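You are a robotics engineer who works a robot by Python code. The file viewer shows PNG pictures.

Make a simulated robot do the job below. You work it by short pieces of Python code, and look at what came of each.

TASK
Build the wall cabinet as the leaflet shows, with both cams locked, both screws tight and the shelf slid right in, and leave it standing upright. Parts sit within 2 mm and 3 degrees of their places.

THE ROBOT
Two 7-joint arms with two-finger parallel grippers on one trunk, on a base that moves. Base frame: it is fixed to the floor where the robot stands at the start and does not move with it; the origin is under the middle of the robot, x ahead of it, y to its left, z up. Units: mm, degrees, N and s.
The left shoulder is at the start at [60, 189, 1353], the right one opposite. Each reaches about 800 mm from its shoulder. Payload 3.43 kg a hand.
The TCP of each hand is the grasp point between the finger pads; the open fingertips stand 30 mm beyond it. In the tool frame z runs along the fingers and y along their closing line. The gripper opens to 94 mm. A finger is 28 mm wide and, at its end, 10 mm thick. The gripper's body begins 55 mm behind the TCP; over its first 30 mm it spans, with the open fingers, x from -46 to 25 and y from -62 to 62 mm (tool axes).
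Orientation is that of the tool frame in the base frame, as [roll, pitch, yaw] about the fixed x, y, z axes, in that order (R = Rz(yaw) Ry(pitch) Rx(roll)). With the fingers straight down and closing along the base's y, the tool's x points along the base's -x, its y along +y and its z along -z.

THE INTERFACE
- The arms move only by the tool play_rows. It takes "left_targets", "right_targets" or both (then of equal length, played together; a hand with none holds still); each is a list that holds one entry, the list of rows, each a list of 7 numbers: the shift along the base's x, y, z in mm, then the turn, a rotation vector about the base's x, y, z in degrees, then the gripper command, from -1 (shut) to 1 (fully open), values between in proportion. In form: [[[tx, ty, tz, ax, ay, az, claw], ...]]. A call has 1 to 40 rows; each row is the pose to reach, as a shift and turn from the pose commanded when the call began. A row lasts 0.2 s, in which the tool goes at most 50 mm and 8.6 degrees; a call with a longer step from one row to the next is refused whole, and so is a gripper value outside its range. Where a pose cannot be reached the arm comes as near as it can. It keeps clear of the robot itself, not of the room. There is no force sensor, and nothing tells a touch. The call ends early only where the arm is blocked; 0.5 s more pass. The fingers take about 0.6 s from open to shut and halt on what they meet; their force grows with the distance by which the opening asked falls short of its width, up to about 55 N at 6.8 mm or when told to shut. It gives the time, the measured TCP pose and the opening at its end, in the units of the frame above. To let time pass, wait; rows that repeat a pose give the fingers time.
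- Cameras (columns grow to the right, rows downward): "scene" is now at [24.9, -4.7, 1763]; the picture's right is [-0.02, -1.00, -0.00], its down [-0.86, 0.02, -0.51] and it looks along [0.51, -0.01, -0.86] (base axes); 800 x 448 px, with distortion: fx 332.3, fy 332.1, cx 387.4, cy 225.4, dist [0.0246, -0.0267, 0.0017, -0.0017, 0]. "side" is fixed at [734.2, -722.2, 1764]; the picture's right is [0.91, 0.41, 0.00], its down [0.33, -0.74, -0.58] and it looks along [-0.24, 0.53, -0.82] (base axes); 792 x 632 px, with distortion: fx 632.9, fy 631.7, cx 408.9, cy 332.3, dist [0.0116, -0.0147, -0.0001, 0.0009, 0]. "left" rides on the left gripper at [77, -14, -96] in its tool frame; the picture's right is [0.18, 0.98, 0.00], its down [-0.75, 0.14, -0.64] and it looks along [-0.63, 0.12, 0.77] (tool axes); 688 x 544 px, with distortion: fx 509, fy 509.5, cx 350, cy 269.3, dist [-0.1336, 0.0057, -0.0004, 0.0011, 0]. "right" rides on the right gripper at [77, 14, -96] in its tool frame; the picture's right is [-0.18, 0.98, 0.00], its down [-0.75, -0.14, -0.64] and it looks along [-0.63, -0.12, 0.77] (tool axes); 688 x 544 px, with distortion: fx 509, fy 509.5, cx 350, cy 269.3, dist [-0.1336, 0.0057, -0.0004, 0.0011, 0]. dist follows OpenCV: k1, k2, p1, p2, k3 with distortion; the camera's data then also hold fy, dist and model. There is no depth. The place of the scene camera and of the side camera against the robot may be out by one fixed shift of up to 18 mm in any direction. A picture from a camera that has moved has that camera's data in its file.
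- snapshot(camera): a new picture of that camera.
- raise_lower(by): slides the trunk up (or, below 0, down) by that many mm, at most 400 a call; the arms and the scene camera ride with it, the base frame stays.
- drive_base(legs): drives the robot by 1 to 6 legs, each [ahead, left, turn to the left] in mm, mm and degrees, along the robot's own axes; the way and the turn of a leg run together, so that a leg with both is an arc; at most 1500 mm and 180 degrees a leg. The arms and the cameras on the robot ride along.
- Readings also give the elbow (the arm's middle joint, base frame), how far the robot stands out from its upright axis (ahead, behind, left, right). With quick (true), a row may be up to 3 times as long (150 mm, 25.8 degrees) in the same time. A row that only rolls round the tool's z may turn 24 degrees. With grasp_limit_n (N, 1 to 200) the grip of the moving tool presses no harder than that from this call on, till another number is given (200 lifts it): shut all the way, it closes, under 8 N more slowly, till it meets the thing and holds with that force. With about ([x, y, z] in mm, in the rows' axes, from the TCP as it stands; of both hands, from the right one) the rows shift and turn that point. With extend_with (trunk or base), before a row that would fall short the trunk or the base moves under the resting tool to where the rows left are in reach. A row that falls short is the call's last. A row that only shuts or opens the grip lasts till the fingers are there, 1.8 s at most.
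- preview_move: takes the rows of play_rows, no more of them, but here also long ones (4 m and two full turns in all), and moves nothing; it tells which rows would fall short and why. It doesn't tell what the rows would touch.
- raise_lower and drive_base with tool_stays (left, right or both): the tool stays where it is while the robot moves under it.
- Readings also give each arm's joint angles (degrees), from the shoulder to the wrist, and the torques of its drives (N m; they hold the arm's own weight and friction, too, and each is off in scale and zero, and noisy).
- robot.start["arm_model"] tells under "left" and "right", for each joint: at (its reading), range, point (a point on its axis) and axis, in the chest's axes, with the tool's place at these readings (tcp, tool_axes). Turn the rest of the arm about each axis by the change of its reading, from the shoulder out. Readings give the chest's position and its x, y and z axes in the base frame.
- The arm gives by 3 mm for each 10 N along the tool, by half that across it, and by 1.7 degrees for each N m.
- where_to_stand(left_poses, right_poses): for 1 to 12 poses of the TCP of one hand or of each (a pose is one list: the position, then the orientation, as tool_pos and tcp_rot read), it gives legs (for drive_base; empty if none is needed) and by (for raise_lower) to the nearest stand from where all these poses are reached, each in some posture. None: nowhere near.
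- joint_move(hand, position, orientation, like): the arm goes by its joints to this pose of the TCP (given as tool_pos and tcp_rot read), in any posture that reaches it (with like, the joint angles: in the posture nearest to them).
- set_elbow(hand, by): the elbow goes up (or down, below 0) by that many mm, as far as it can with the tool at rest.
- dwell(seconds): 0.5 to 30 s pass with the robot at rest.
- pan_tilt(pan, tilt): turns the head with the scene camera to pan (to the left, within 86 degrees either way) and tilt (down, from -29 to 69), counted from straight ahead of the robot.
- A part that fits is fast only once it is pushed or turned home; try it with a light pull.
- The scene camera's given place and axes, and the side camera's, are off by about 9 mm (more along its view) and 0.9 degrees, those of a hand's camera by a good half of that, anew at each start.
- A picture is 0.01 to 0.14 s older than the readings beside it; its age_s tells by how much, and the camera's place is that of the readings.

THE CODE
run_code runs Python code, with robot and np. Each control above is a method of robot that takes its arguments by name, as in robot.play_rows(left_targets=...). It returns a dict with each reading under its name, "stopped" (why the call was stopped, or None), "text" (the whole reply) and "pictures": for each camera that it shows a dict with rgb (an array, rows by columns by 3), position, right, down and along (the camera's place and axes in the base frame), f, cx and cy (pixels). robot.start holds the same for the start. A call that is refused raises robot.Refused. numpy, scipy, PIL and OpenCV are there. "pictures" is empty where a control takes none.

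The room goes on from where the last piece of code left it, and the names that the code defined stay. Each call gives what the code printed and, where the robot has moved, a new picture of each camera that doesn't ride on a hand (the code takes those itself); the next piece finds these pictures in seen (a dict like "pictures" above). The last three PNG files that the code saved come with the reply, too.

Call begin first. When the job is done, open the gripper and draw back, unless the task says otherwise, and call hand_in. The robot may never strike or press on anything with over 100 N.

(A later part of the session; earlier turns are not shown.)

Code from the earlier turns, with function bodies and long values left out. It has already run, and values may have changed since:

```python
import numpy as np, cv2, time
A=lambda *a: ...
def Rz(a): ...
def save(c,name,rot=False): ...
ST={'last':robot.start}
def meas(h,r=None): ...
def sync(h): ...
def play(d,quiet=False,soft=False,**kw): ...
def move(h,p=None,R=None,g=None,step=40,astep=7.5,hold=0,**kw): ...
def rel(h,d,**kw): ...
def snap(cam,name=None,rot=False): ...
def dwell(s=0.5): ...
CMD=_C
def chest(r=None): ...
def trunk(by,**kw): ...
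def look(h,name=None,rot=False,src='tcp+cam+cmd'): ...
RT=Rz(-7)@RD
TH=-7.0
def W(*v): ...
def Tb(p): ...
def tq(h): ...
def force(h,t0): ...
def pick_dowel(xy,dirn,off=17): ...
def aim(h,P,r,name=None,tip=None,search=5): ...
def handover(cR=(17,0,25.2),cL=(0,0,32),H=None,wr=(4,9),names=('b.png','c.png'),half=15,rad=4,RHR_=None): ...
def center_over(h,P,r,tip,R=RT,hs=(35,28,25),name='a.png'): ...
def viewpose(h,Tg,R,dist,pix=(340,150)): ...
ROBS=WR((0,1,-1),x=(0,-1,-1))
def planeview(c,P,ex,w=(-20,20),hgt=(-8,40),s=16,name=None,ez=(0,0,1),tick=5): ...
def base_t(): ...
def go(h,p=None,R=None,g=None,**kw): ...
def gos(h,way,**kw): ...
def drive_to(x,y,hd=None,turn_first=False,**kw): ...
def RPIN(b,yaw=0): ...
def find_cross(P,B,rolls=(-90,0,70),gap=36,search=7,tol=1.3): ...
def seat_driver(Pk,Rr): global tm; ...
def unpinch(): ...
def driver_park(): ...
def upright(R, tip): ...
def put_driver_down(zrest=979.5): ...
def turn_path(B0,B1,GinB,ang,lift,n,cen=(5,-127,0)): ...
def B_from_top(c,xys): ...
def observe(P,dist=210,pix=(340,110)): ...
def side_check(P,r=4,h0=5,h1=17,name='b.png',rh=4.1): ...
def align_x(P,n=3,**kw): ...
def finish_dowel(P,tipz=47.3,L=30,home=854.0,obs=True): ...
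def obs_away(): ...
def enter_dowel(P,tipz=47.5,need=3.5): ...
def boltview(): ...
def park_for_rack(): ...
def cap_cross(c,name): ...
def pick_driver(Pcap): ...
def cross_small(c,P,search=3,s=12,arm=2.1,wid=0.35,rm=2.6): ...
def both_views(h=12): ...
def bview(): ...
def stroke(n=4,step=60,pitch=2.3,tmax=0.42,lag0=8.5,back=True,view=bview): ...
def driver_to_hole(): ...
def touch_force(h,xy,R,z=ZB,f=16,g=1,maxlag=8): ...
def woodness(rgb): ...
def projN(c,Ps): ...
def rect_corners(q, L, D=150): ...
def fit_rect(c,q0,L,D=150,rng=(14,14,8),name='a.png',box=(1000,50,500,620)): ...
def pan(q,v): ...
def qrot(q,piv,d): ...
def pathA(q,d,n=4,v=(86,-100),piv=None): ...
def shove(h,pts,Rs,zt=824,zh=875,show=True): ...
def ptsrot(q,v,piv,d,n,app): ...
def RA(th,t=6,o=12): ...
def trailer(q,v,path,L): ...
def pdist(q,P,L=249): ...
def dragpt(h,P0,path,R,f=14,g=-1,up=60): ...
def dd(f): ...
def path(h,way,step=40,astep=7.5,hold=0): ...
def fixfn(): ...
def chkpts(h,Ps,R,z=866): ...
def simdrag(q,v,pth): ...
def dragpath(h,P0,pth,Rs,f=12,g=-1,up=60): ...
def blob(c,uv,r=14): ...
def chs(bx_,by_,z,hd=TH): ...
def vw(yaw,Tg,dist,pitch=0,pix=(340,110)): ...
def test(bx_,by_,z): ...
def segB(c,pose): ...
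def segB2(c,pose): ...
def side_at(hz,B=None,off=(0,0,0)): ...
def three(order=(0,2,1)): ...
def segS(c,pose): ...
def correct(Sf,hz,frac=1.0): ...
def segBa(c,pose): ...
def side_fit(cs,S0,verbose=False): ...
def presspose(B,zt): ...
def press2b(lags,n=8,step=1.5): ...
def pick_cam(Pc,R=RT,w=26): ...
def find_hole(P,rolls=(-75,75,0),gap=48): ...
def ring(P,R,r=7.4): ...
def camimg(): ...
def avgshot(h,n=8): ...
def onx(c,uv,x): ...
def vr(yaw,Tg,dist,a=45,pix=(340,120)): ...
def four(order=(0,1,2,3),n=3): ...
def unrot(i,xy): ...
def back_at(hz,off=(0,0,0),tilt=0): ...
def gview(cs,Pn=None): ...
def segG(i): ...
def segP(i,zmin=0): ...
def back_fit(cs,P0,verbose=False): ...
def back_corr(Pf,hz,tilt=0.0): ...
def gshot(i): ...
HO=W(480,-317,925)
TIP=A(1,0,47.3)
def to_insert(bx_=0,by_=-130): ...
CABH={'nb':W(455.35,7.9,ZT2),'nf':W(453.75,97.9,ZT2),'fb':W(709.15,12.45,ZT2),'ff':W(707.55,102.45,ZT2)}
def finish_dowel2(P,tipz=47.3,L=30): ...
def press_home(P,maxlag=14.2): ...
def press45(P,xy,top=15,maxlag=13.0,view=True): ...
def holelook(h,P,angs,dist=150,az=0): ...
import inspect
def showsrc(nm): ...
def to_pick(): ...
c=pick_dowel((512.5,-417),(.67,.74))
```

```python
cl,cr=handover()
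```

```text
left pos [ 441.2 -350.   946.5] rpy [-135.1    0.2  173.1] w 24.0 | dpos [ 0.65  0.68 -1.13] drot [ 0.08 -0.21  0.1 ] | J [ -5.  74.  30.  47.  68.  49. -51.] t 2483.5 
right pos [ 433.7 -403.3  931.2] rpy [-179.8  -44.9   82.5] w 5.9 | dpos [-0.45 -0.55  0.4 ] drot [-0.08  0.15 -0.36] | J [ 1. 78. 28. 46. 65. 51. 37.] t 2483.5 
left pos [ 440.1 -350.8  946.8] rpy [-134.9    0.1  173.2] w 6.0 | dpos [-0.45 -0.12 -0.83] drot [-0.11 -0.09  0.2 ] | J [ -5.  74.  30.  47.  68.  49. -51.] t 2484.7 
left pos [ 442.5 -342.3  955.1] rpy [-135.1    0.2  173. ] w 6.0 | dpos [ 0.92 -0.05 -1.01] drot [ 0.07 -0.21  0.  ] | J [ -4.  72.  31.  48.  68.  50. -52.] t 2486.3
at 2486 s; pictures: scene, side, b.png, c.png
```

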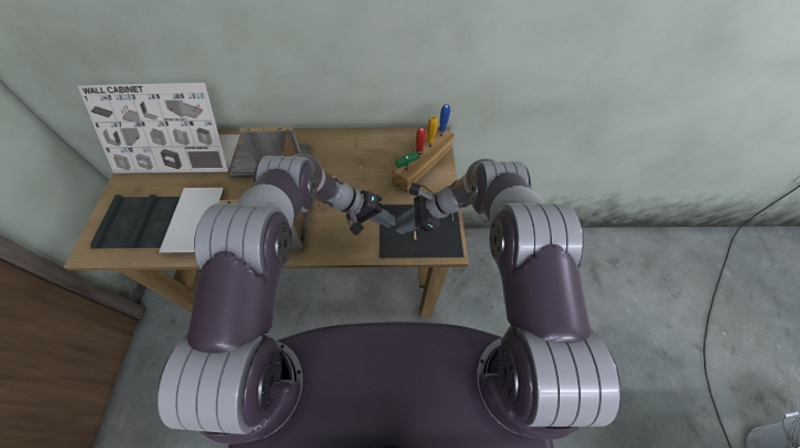

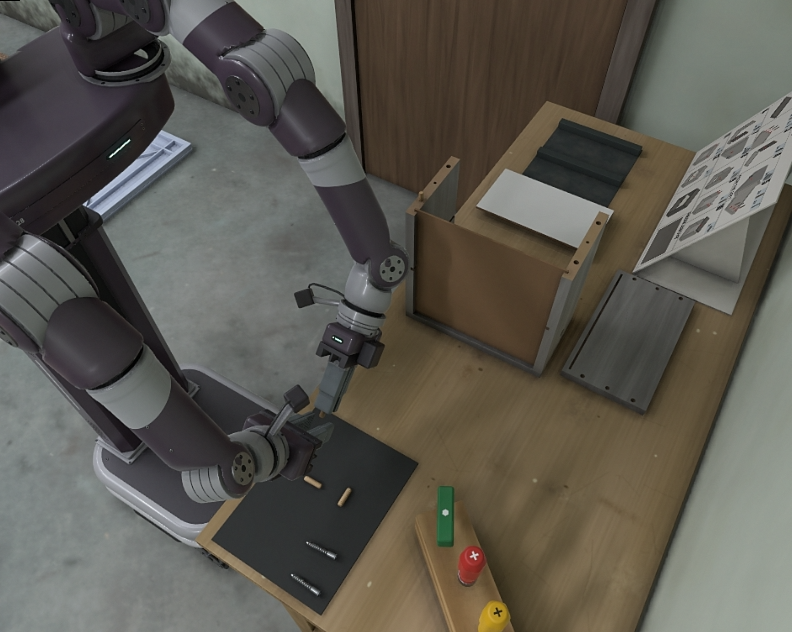

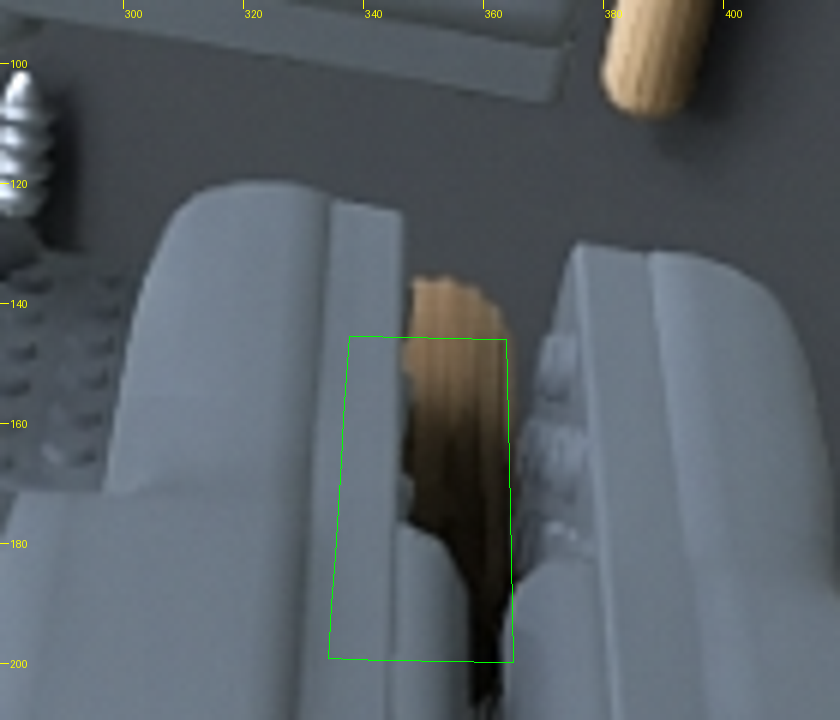

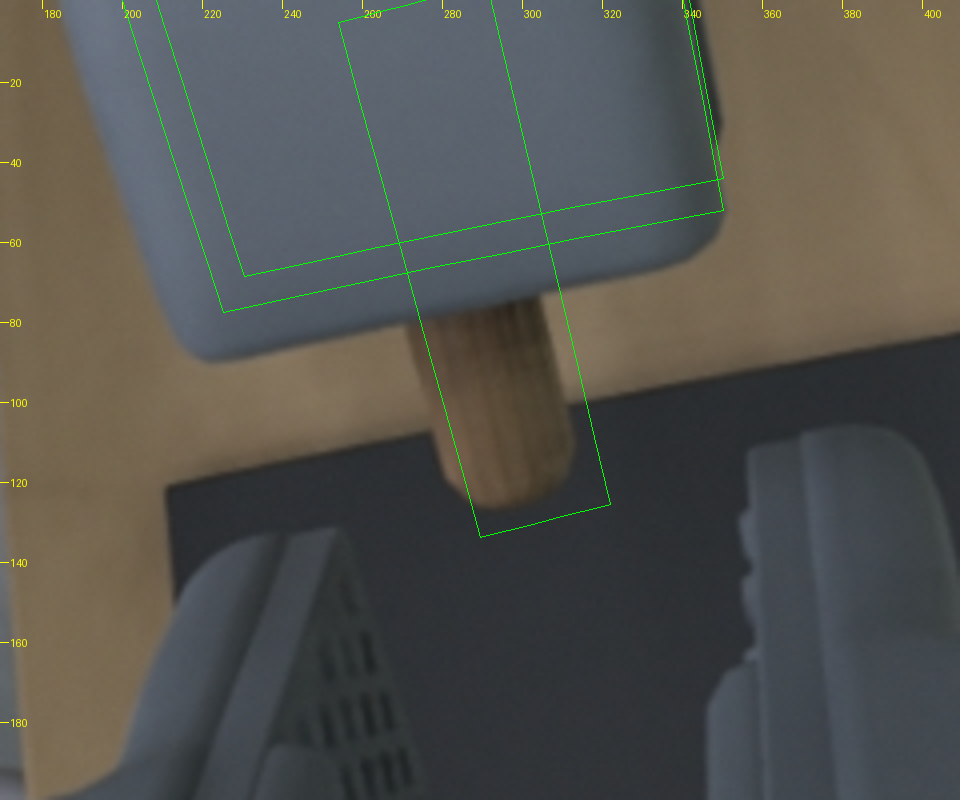

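```python
to_insert(0,-130)
go('left',W(440,60,1200),RT,quiet=True)
print(CABH['nf'],Tb(CABH['nf']))
d,f=center_over('left',CABH['nf'],3.9,TIP); Ph=f['P']; print(d,Tb(Ph))
```

```text
chest [-72.0, -292.5, 1401.6] None []
base [-15.8, -126.9, -6.8] chest [-15.6, -127.0, 1400.8] None []
base(table) (array([  -0.3 , -127.99]), -6.8) L [ 456.64   30.07 1199.3 ] R [ 435.41 -309.04 1151.5 ]
[ 462.3    41.87 1085.5 ] [ 453.75   97.9  1085.5 ]
hole [ 461.16   42.39 1085.5 ] r 3.88 rms 0.03 tip [ 462.7    42.21 1120.78] d [ -1.54   0.18 -35.28]
hole [ 460.63   42.27 1085.5 ] r 3.89 rms 0.04 tip [ 461.33   42.45 1113.63] d [ -0.7   -0.17 -28.13]
hole [ 460.28   42.21 1085.5 ] r 3.89 rms 0.03 tip [ 460.03   41.66 1110.79] d [  0.25   0.55 -25.29]
[  0.25   0.55 -25.29] [ 451.7    97.99 1085.5 ]
at 2507 s; pictures: scene, side, a.png
```

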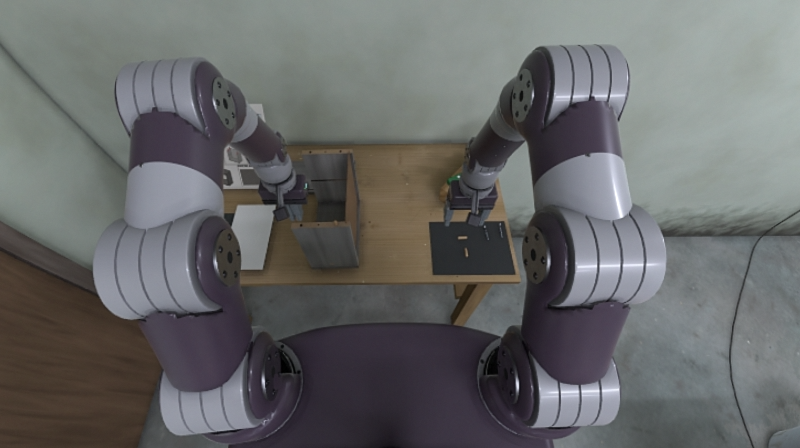

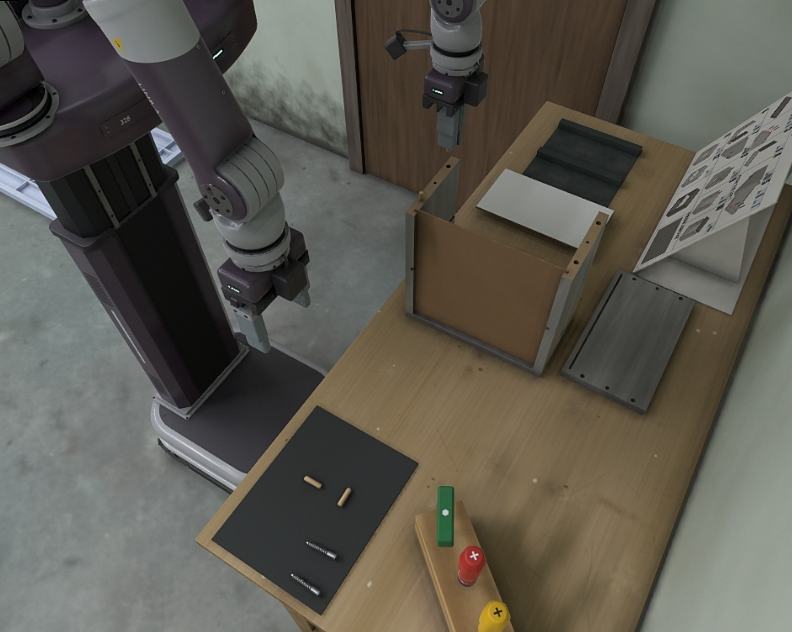

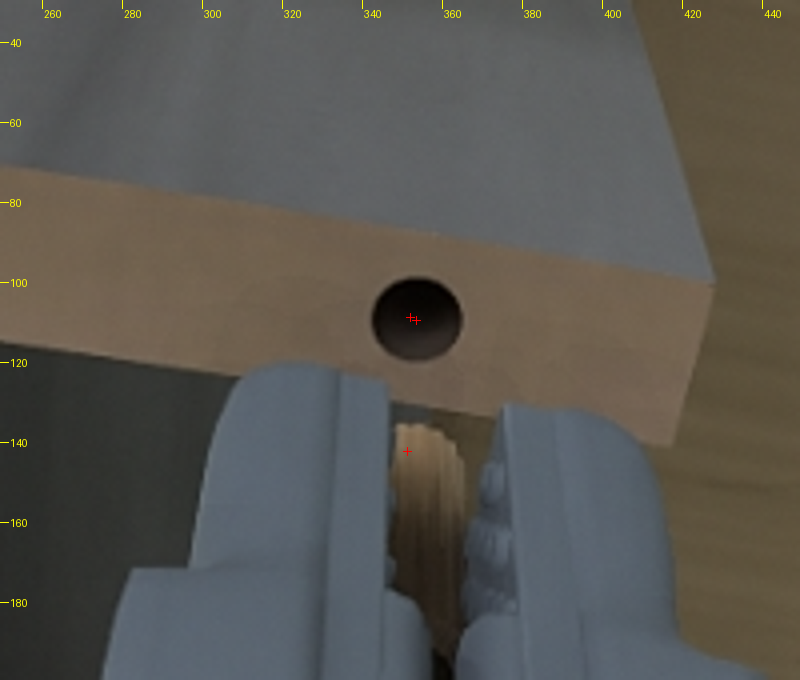

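```python
rel('left',(d[0]*.7,d[1]*.7,d[2]+3.5),step=8,hold=3,quiet=True)
print(Tb(viewpose('right',Ph+A(0,0,5),ROBS,210,(340,110))))
observe(Ph); print(align_x(Ph,rh=3.9))
```

```text
[ 453.58   11.52 1154.26]
hole(obs) [ 453.37   95.68 1085.5 ] rod x off -2.3 tilt 7.4 at h 11.0
hole(obs) [ 453.37   95.65 1085.5 ] rod x off 1.4 tilt -1.1 at h 11.0
hole(obs) [ 453.38   95.69 1085.5 ] rod x off 0.6 tilt -10.8 at h 11.0
(np.float64(2.0629999999999793), np.float64(-10.757967088389998))
at 2518 s; pictures: scene, side, b.png
```

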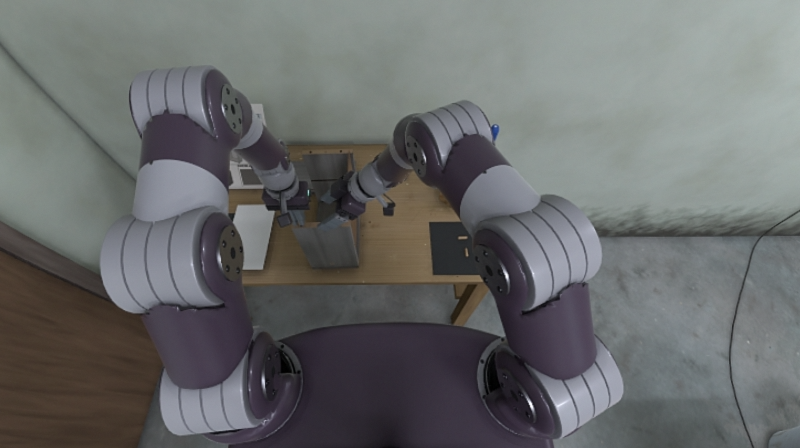

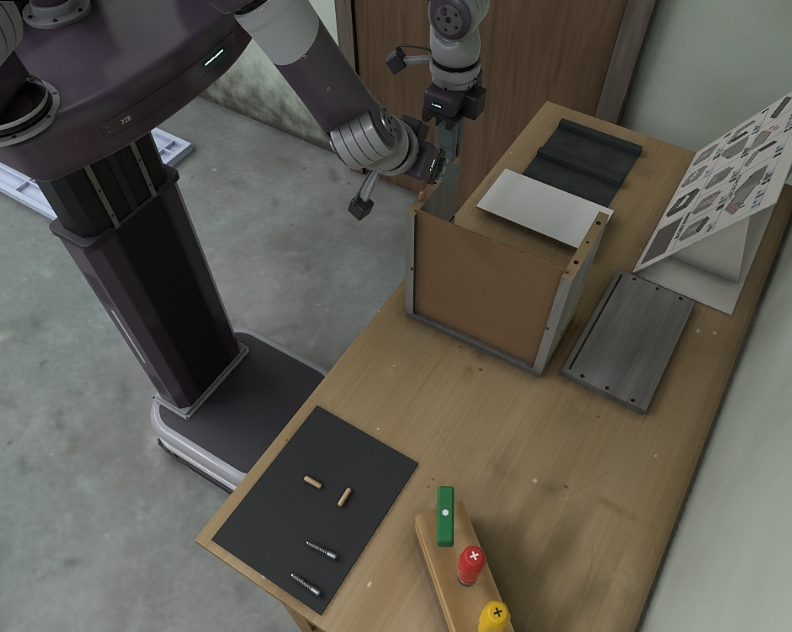

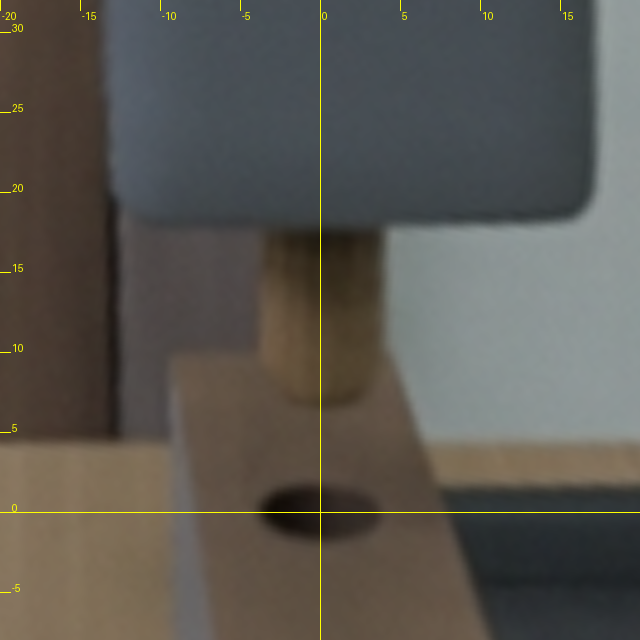

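```python
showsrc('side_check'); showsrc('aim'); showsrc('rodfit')
x_=side_check(Ph,rh=3.9); print(x_[:3])
d,f=aim('left',Ph,3.9,'a.png',TIP)
```

```text
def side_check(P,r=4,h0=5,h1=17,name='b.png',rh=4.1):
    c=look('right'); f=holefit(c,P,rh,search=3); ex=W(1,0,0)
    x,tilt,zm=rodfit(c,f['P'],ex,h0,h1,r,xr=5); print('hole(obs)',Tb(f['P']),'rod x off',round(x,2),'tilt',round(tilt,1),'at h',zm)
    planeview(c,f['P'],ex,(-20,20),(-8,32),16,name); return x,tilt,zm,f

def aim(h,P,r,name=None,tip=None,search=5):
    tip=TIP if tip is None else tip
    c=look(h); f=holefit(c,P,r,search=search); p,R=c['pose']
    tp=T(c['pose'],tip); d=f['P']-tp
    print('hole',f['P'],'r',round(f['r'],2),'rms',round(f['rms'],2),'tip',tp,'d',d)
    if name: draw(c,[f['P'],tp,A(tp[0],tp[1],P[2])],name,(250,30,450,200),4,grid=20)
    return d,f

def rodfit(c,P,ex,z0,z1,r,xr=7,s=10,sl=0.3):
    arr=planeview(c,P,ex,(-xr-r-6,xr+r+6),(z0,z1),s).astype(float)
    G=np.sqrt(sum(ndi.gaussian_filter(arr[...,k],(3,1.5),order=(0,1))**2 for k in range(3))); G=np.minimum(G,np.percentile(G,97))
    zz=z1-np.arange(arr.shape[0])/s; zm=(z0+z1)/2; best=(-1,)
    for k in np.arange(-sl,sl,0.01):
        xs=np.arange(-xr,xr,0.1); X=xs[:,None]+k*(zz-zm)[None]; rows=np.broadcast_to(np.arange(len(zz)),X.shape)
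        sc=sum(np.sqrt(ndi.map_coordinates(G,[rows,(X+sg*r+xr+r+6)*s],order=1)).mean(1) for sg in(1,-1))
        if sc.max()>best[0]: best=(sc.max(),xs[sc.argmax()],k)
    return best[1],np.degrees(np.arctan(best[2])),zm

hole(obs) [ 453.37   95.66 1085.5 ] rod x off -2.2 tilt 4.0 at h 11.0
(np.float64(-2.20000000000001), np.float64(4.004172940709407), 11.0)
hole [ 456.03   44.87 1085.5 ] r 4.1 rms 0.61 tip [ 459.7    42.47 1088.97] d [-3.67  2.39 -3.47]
at 2518 s; pictures: b.png, a.png
```

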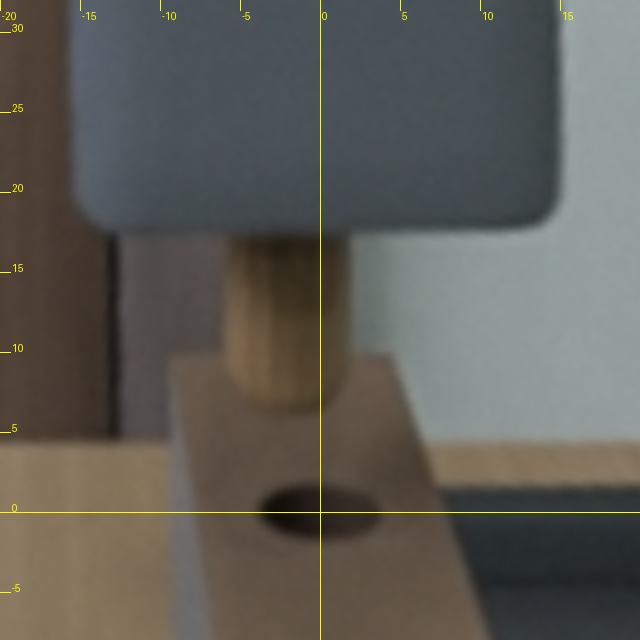

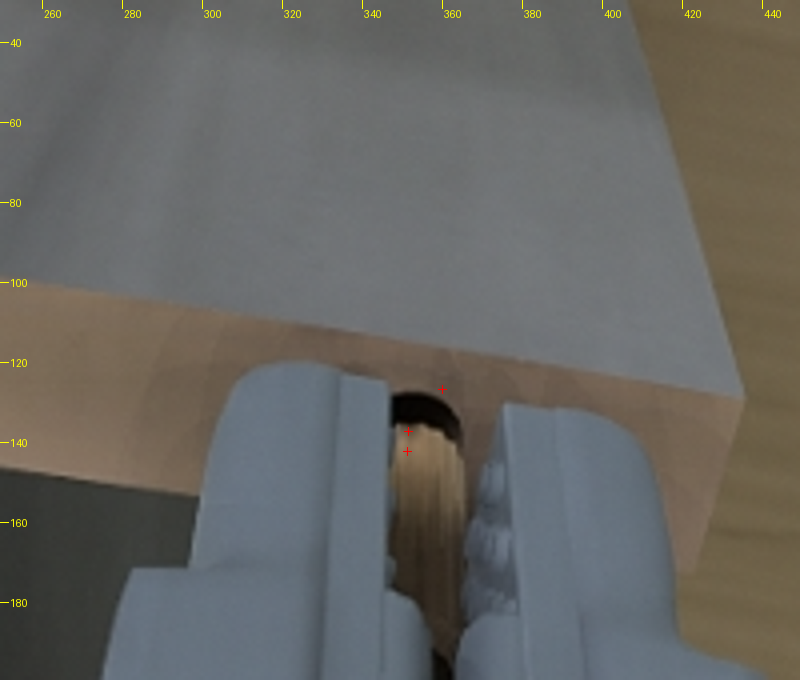

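```python
rel('left',W(2.1,0,0),hold=4,quiet=True); x_=side_check(Ph,rh=3.9,h0=10.5,h1=17,name='a.png')
ok_=enter_dowel(Ph,tipz=45.5); print(ok_)
```

```text
hole(obs) [ 453.4    95.64 1085.5 ] rod x off 0.2 tilt 2.3 at h 13.75
depth 7.5 (13.0, np.float64(1.1452251196990346))
True
at 2525 s; pictures: scene, side, a.png, b.png
```

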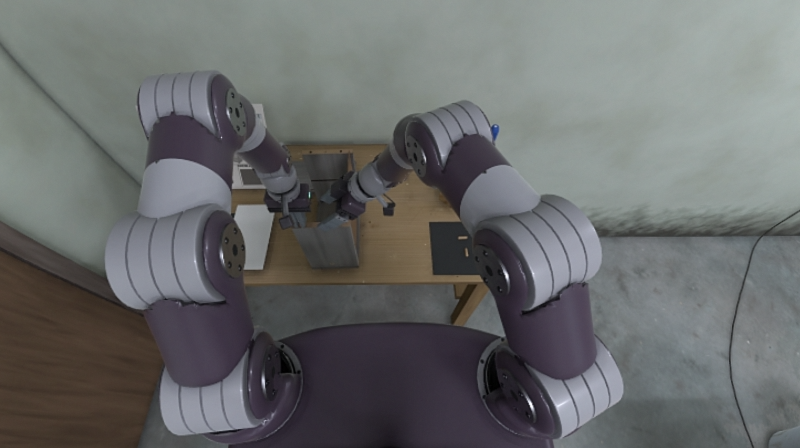

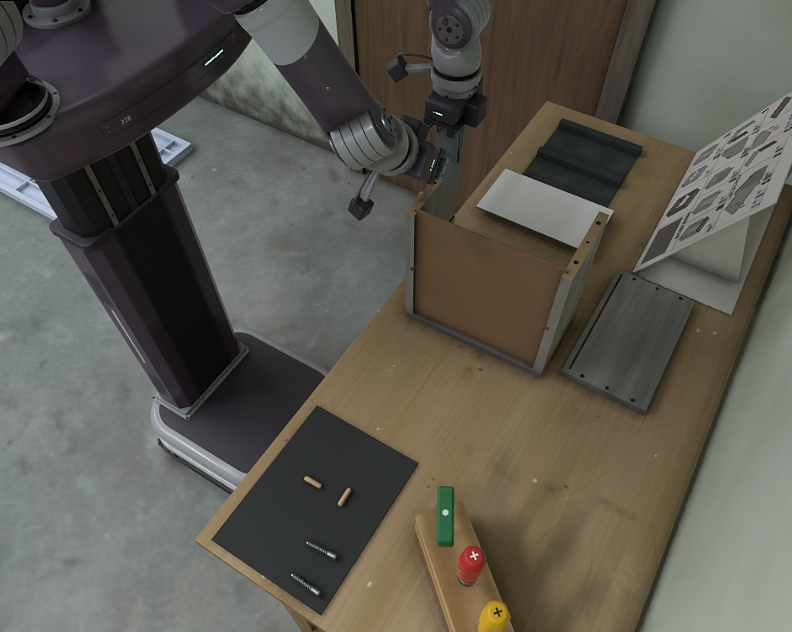

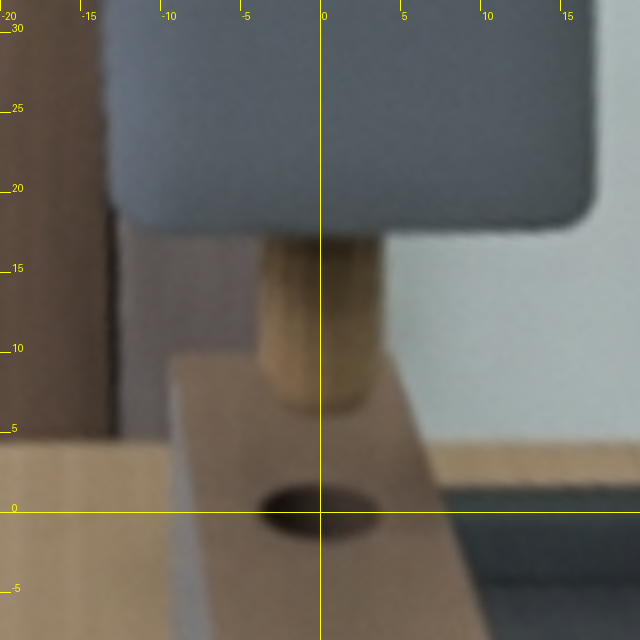

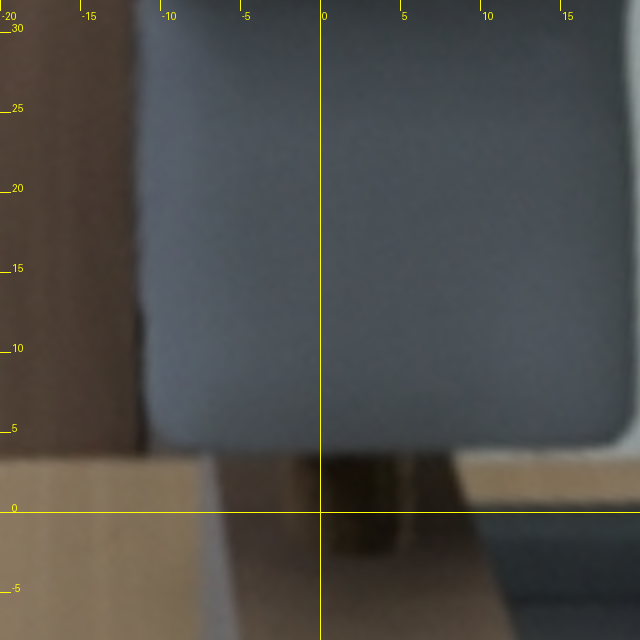

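```python
finish_dowel2(Ph,tipz=45.8)
```

```text
pushed (7.5, np.float64(3.7036788871685076)) [ 463.2   41.8 1119.1]
press [(2.1, 3.4), (4.3, 5.2), (6.4, 5.5), (8.6, 7.3), (10.7, 8.2), (12.9, 8.9), (15.0, 10.4), (17.1, 11.7), (19.3, 12.7)] proud 14.3
at 2539 s; pictures: scene, side, c.png
```

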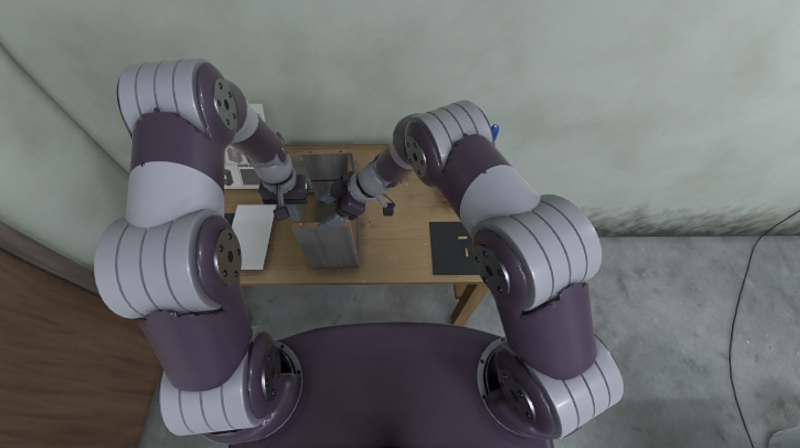

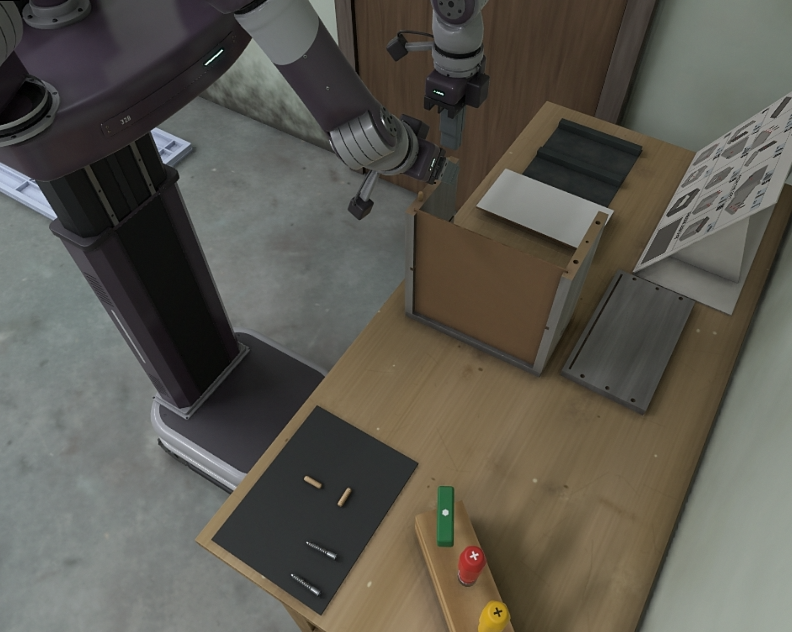

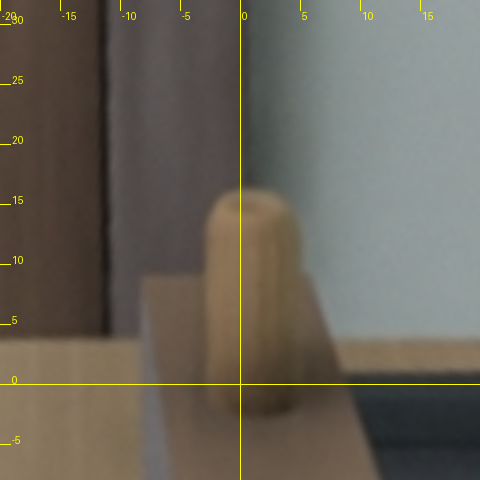

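```python
press_home(Ph,maxlag=14.6)
```

```text
l0 0.8 [(np.float64(14.3), np.float64(6.3), 22), (np.float64(14.9), np.float64(8.1), 24), (np.float64(14.8), np.float64(9.2), 26), (np.float64(13.7), np.float64(9.3), 30), (np.float64(14.6), np.float64(11.4), 34), (np.float64(14.6), np.float64(12.6), 38), (np.float64(14.3), np.float64(13.5), 43), (np.float64(13.0), np.float64(13.3), 45), (np.float64(13.0), np.float64(14.5), 47)]
at 2549 s; pictures: scene, side, c.png
```

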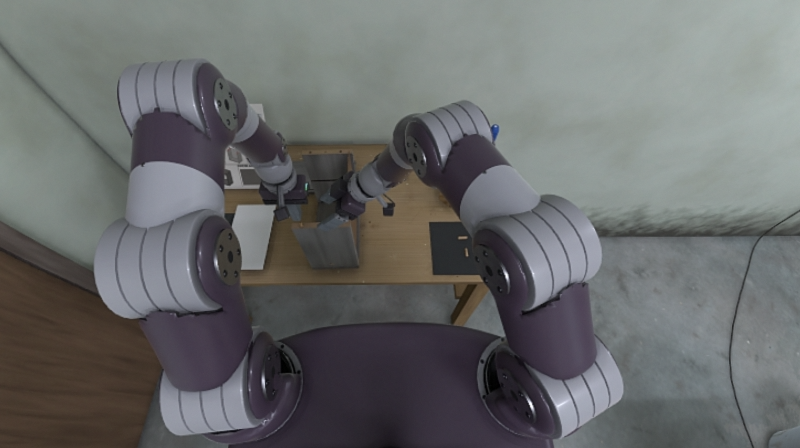

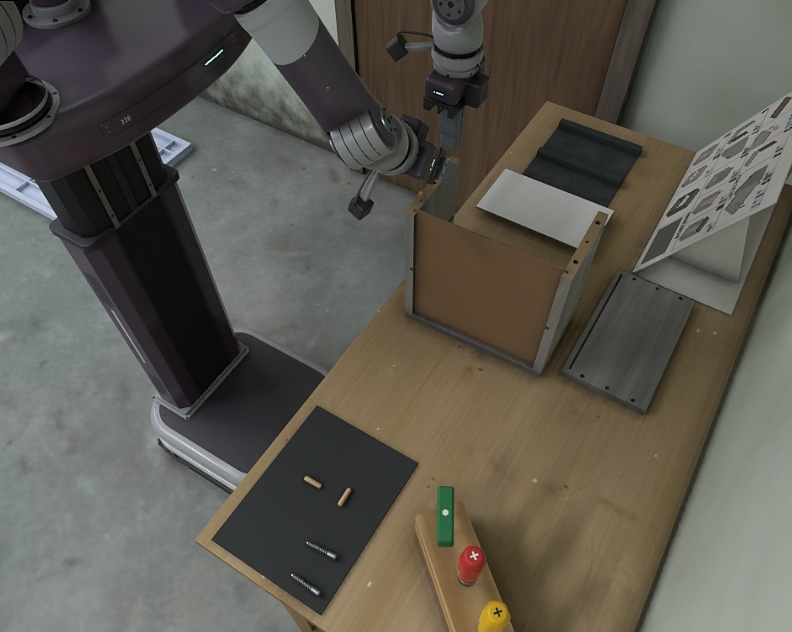

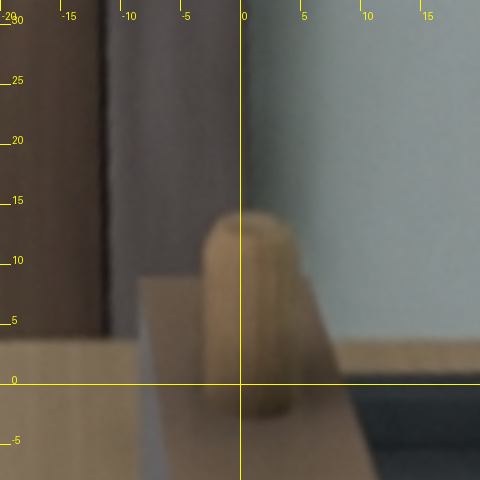

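```python
def firm(P,zc=-7,pre=12,nh=1,name='c.png',h='left',obs=True):
    pc=CMD[h][0].copy(); R=CMD[h][1]; z0=P[2]+30
    move(h,(pc[0],pc[1],z0+18),step=8,hold=1,quiet=True,g=-1); t0=tq(h)
    move(h,(pc[0],pc[1],z0+14-pre),step=3,hold=1,quiet=True); print('pre',round(meas(h)[0][2]-z0,1),force(h,t0).round(0))
    q=lambda z:(A(pc[0],pc[1],z0+z),R,-1)
    r=play({h:[q(zc)]*(1+nh)+[q(3),q(5),q(5)]},soft=True,quiet=True); print('stopped:',ST['last']['stopped'],'post',round(meas(h)[0][2]-z0,1),force(h,t0).round(0))
    move(h,(pc[0],pc[1],z0+18),R,step=5,quiet=True); move(h,pc,R,step=10,hold=2,quiet=True)
    if obs: c=look('right'); planeview(c,P,W(1,0,0),(-20,20),(-8,32),12,name)
firm(Ph,zc=-7)
```

```text
pre 11.9 [-8.  1. 40.]
stopped: None post 9.9 [-0.  1. 19.]
at 2554 s; pictures: scene, side, c.png
```

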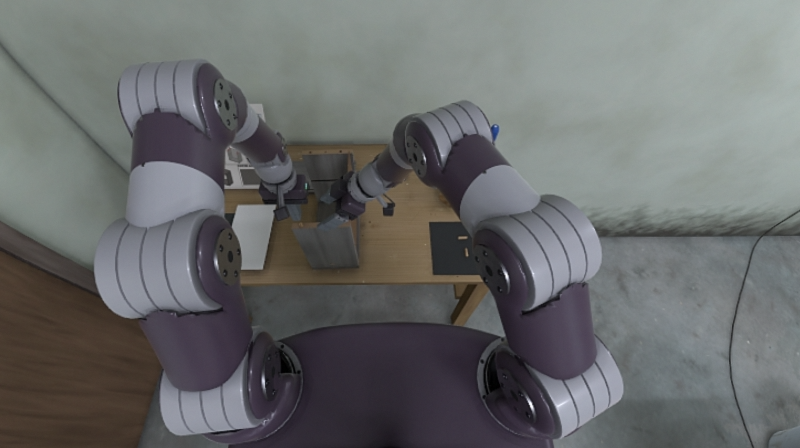

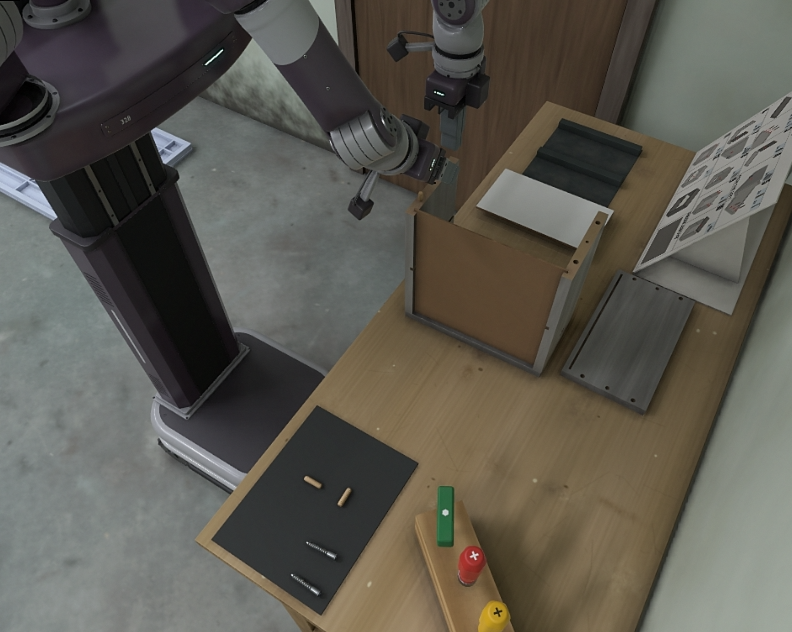

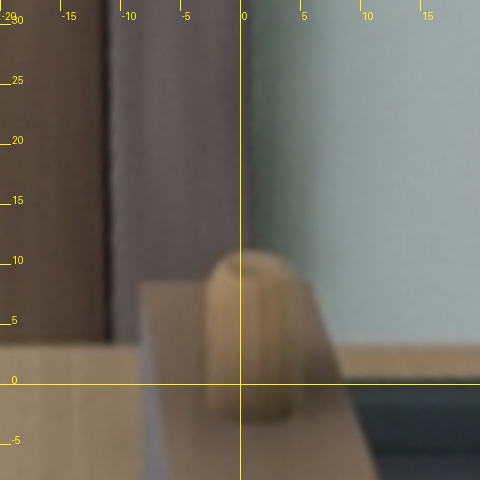

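```python
def firm(P,zc=-7,zp=2,nh=1,name='c.png',h='left',obs=True):
    pc=CMD[h][0].copy(); R=CMD[h][1]; z0=P[2]+30
    move(h,(pc[0],pc[1],z0+18),step=8,hold=1,quiet=True,g=-1); t0=tq(h)
    move(h,(pc[0],pc[1],z0+zp),step=3,hold=1,quiet=True); print('pre',round(meas(h)[0][2]-z0,1),force(h,t0).round(0))
    q=lambda z:(A(pc[0],pc[1],z0+z),R,-1)
    r=play({h:[q(zc)]*(1+nh)+[q(1),q(3),q(3)]},soft=True,quiet=True); print('stopped:',ST['last']['stopped'],'post',round(meas(h)[0][2]-z0,1),force(h,t0).round(0))
    move(h,(pc[0],pc[1],z0+18),R,step=5,quiet=True); move(h,pc,R,step=10,hold=2,quiet=True)
    if obs: c=look('right'); planeview(c,P,W(1,0,0),(-20,20),(-8,32),12,name)
firm(Ph,zc=-10.5,zp=0)
```

```text
pre 9.2 [-5.  3. 33.]
stopped: None post 9.2 [-2.  1. 16.]
at 2561 s; pictures: scene, side, c.png
```

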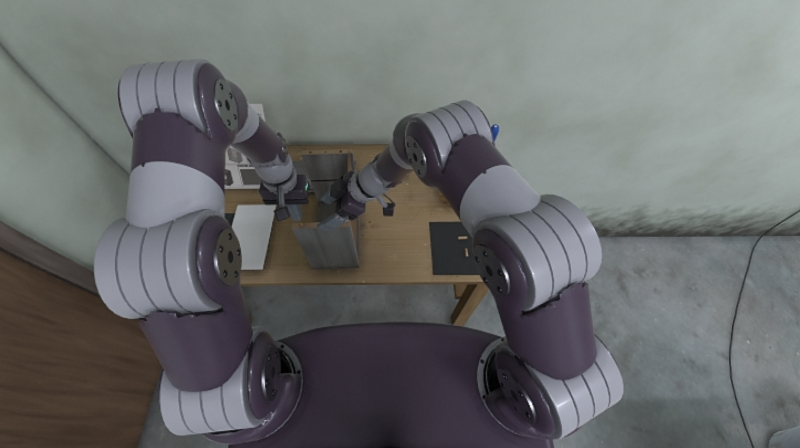

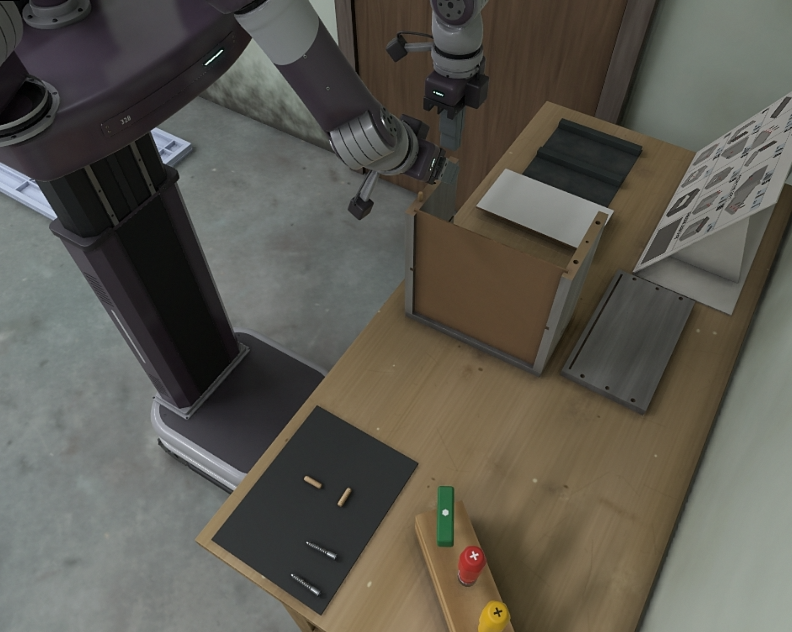

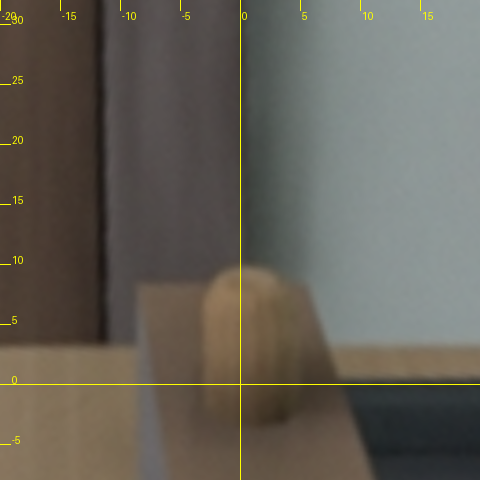

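```python
Pnb=CABH['nb']+(Ph-CABH['nf'])
observe(Pnb)
go('left',Pnb+A(0,0,30+45)+W(1,0,0),RT,g=-1,step=20,hold=3,quiet=True)
c=look('right'); planeview(c,Pnb,W(1,0,0),(-20,20),(-8,52),10,'a.png')
firm(Pnb,zc=-6,zp=3,name='b.png'); firm(Pnb,zc=-10.5,zp=0,name='c.png')
```

```text
pre 13.4 [-7.  2. 38.]
stopped: None post 9.8 [-3.  5. 28.]
pre 10.1 [-6.  3. 34.]
stopped: None post 8.6 [-1.  2. 19.]
at 2577 s; pictures: scene, side, a.png, b.png, c.png
```

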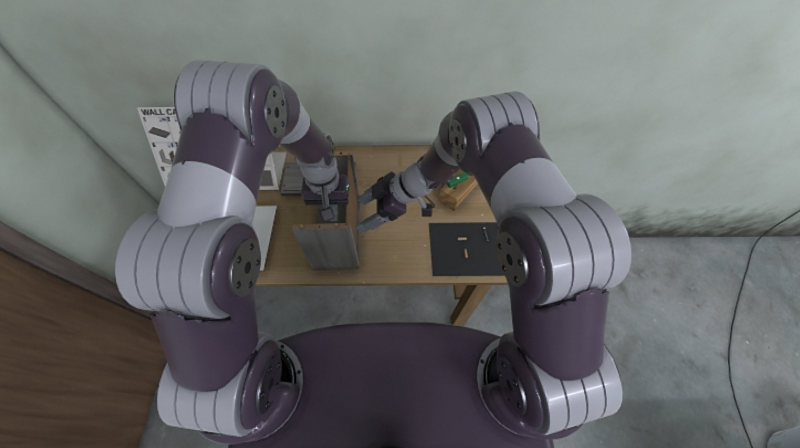

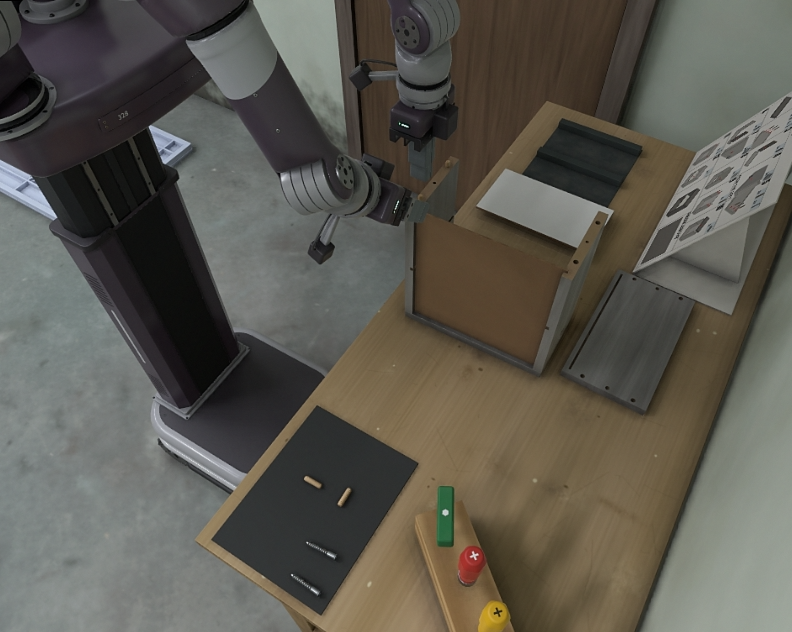

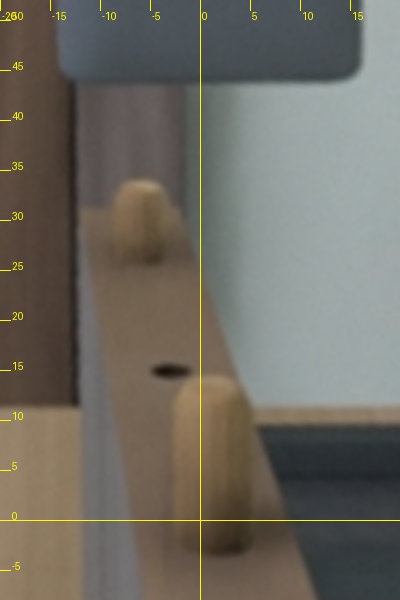

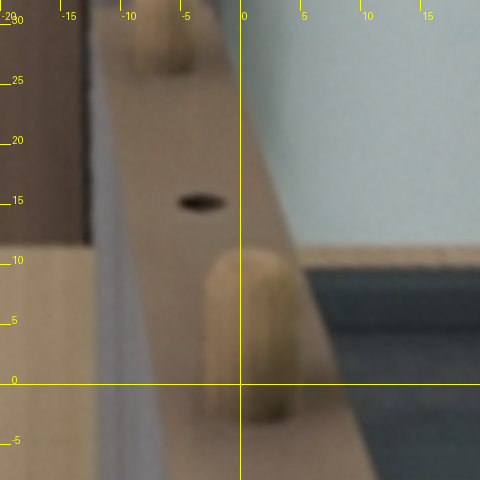

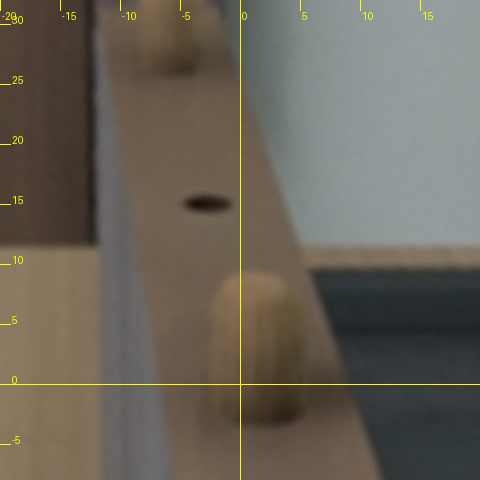

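```python
def leave_cab():
    p=Tb(CMD['left'][0]); go('left',W(p[0],p[1],1200),RT,quiet=True)
    p=Tb(CMD['right'][0]); gos('right',[(W(p[0],min(p[1]-70,-150),1190),ROBS),(W(p[0],-300,1190),Rz(90)@RT),(W(p[0],-430,1120),RT)],quiet=True)
leave_cab()
go('left',W(450,30,1200),RT,quiet=True); go('right',W(470,-300,1120),RT,quiet=True)
to_pick()
go('left',W(430,-140,1150),RT,quiet=True)
go('right',W(470,-450,980),RT,quiet=True)
c=pick_dowel((496.5,-381),(-1,0)); save(c,'a.png'); print(ST['last']['right_grip_width'], ST['last']['right_joint angles'])
```

```text
base [-78.5, -287.6, -6.9] chest [-75.4, -291.6, 1409.4] None []
base(table) (array([ -42.78, -294.91]), -6.9) L [ 408.97 -141.31 1199.8 ] R [ 431.52 -470.22 1120.3 ]
chest [-76.9, -291.2, 1346.7] None []
[ 410.58 -141.32 1139.4 ] [ 431.1  -471.68 1057.9 ]
[ 495.02 -381.42] [-1.   -0.02] 31.6
[ 494.84 -381.61] [-1.   -0.01] 31.5
right pos [ 463.4 -438.5  853.8] rpy [180.   -0.2 173.8] w 20.4 | dpos [1.75 2.28 0.3 ] drot [ 0.02  0.2  -0.16] | J [-12. 100.   7.  31.   0.  42.  11.] t 2596.3 
right pos [ 463.7 -438.4  853.5] rpy [-180.     0.3  173.7] w 5.7 | dpos [2.05 2.38 0.  ] drot [-0.03 -0.3  -0.26] | J [-12. 100.   7.  32.  -0.  41.  12.] t 2597.1 
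right pos [ 462.6 -441.1  899.9] rpy [-180.     0.3  173.7] w 5.7 | dpos [ 0.95 -0.32 -0.1 ] drot [-0.03 -0.3  -0.26] | J [-12.  86.  14.  43.  -0.  38.  12.] t 2598.3 
5.7 [-12.1, 85.6, 13.9, 42.6, -0.2, 37.5, 11.5]
at 2598 s; pictures: scene, side, a.png
```

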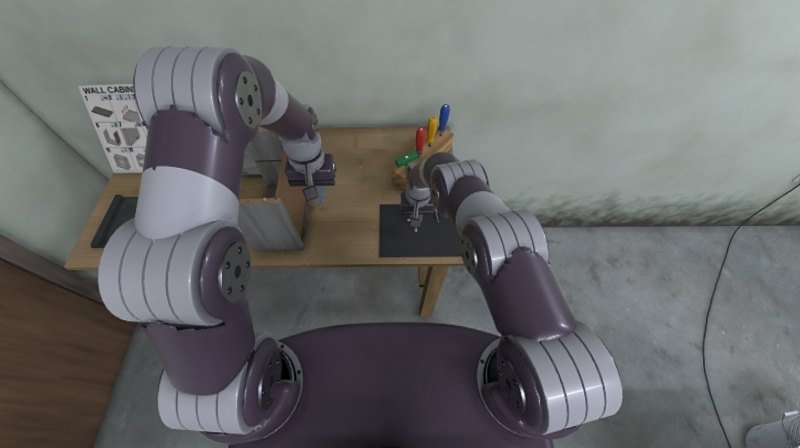

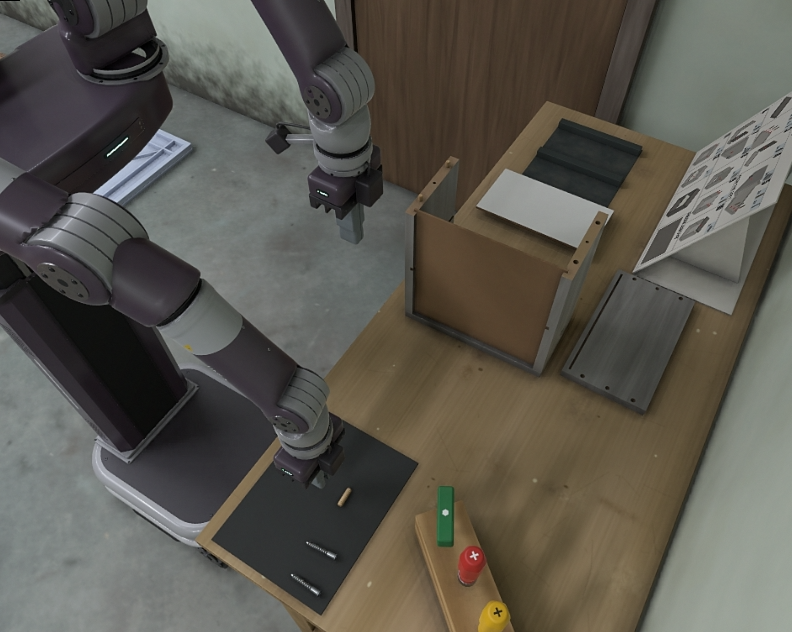

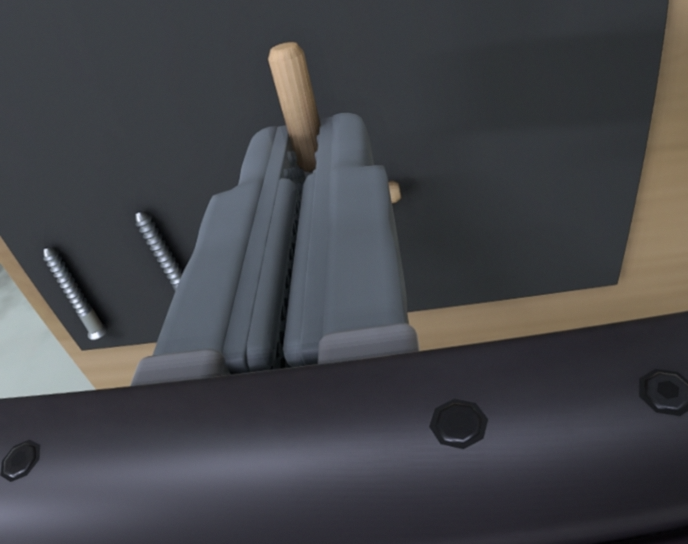

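```python
cl,cr=handover()
to_insert(240,-128)
go('left',W(700,70,1200),RT,quiet=True)
d,f=center_over('left',CABH['ff']+W(-1,0,0),3.9,TIP); Ph=f['P']; print(d,Tb(Ph))
```

```text
left pos [ 440.  -350.   947.2] rpy [-135.3    0.2  173.2] w 24.3 | dpos [-0.55  0.68 -0.43] drot [ 0.27 -0.23  0.2 ] | J [ -5.  75.  30.  46.  68.  49. -51.] t 2609.5 
right pos [ 434.7 -402.9  930.8] rpy [-179.8  -44.9   82.7] w 5.7 | dpos [ 0.55 -0.15  0.  ] drot [-0.08  0.15 -0.16] | J [ 1. 79. 28. 44. 64. 52. 38.] t 2609.5 
left pos [ 440.3 -350.   947.3] rpy [-135.2    0.1  173.2] w 6.1 | dpos [-0.25  0.68 -0.33] drot [ 0.19 -0.12  0.2 ] | J [ -5.  75.  30.  46.  68.  49. -51.] t 2610.3 
left pos [ 441.6 -342.8  955.4] rpy [-135.3    0.1  173.2] w 6.1 | dpos [ 0.02 -0.55 -0.71] drot [ 0.29 -0.14  0.2 ] | J [ -4.  73.  31.  47.  67.  50. -51.] t 2611.9 
chest [-74.8, -291.4, 1398.6] None []
base [223.9, -158.8, -6.6] chest [226.5, -159.4, 1399.7] None []
base(table) (array([ 241.39, -130.35]), -6.6) L [ 701.84   30.26 1199.6 ] R [ 684.02 -311.96 1150.1 ]
hole [ 713.     16.65 1085.5 ] r 3.92 rms 0.03 tip [ 713.     15.43 1120.62] d [  0.     1.23 -35.12]
hole [ 712.34   16.77 1085.5 ] r 3.9 rms 0.03 tip [ 712.85   16.71 1113.79] d [ -0.51   0.06 -28.29]
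hole [ 712.29   16.79 1085.5 ] r 3.89 rms 0.03 tip [ 712.66   16.52 1109.28] d [ -0.38   0.28 -23.78]
[ -0.38   0.28 -23.78] [ 704.93  103.47 1085.5 ]
at 2633 s; pictures: scene, side, b.png, c.png, a.png
```

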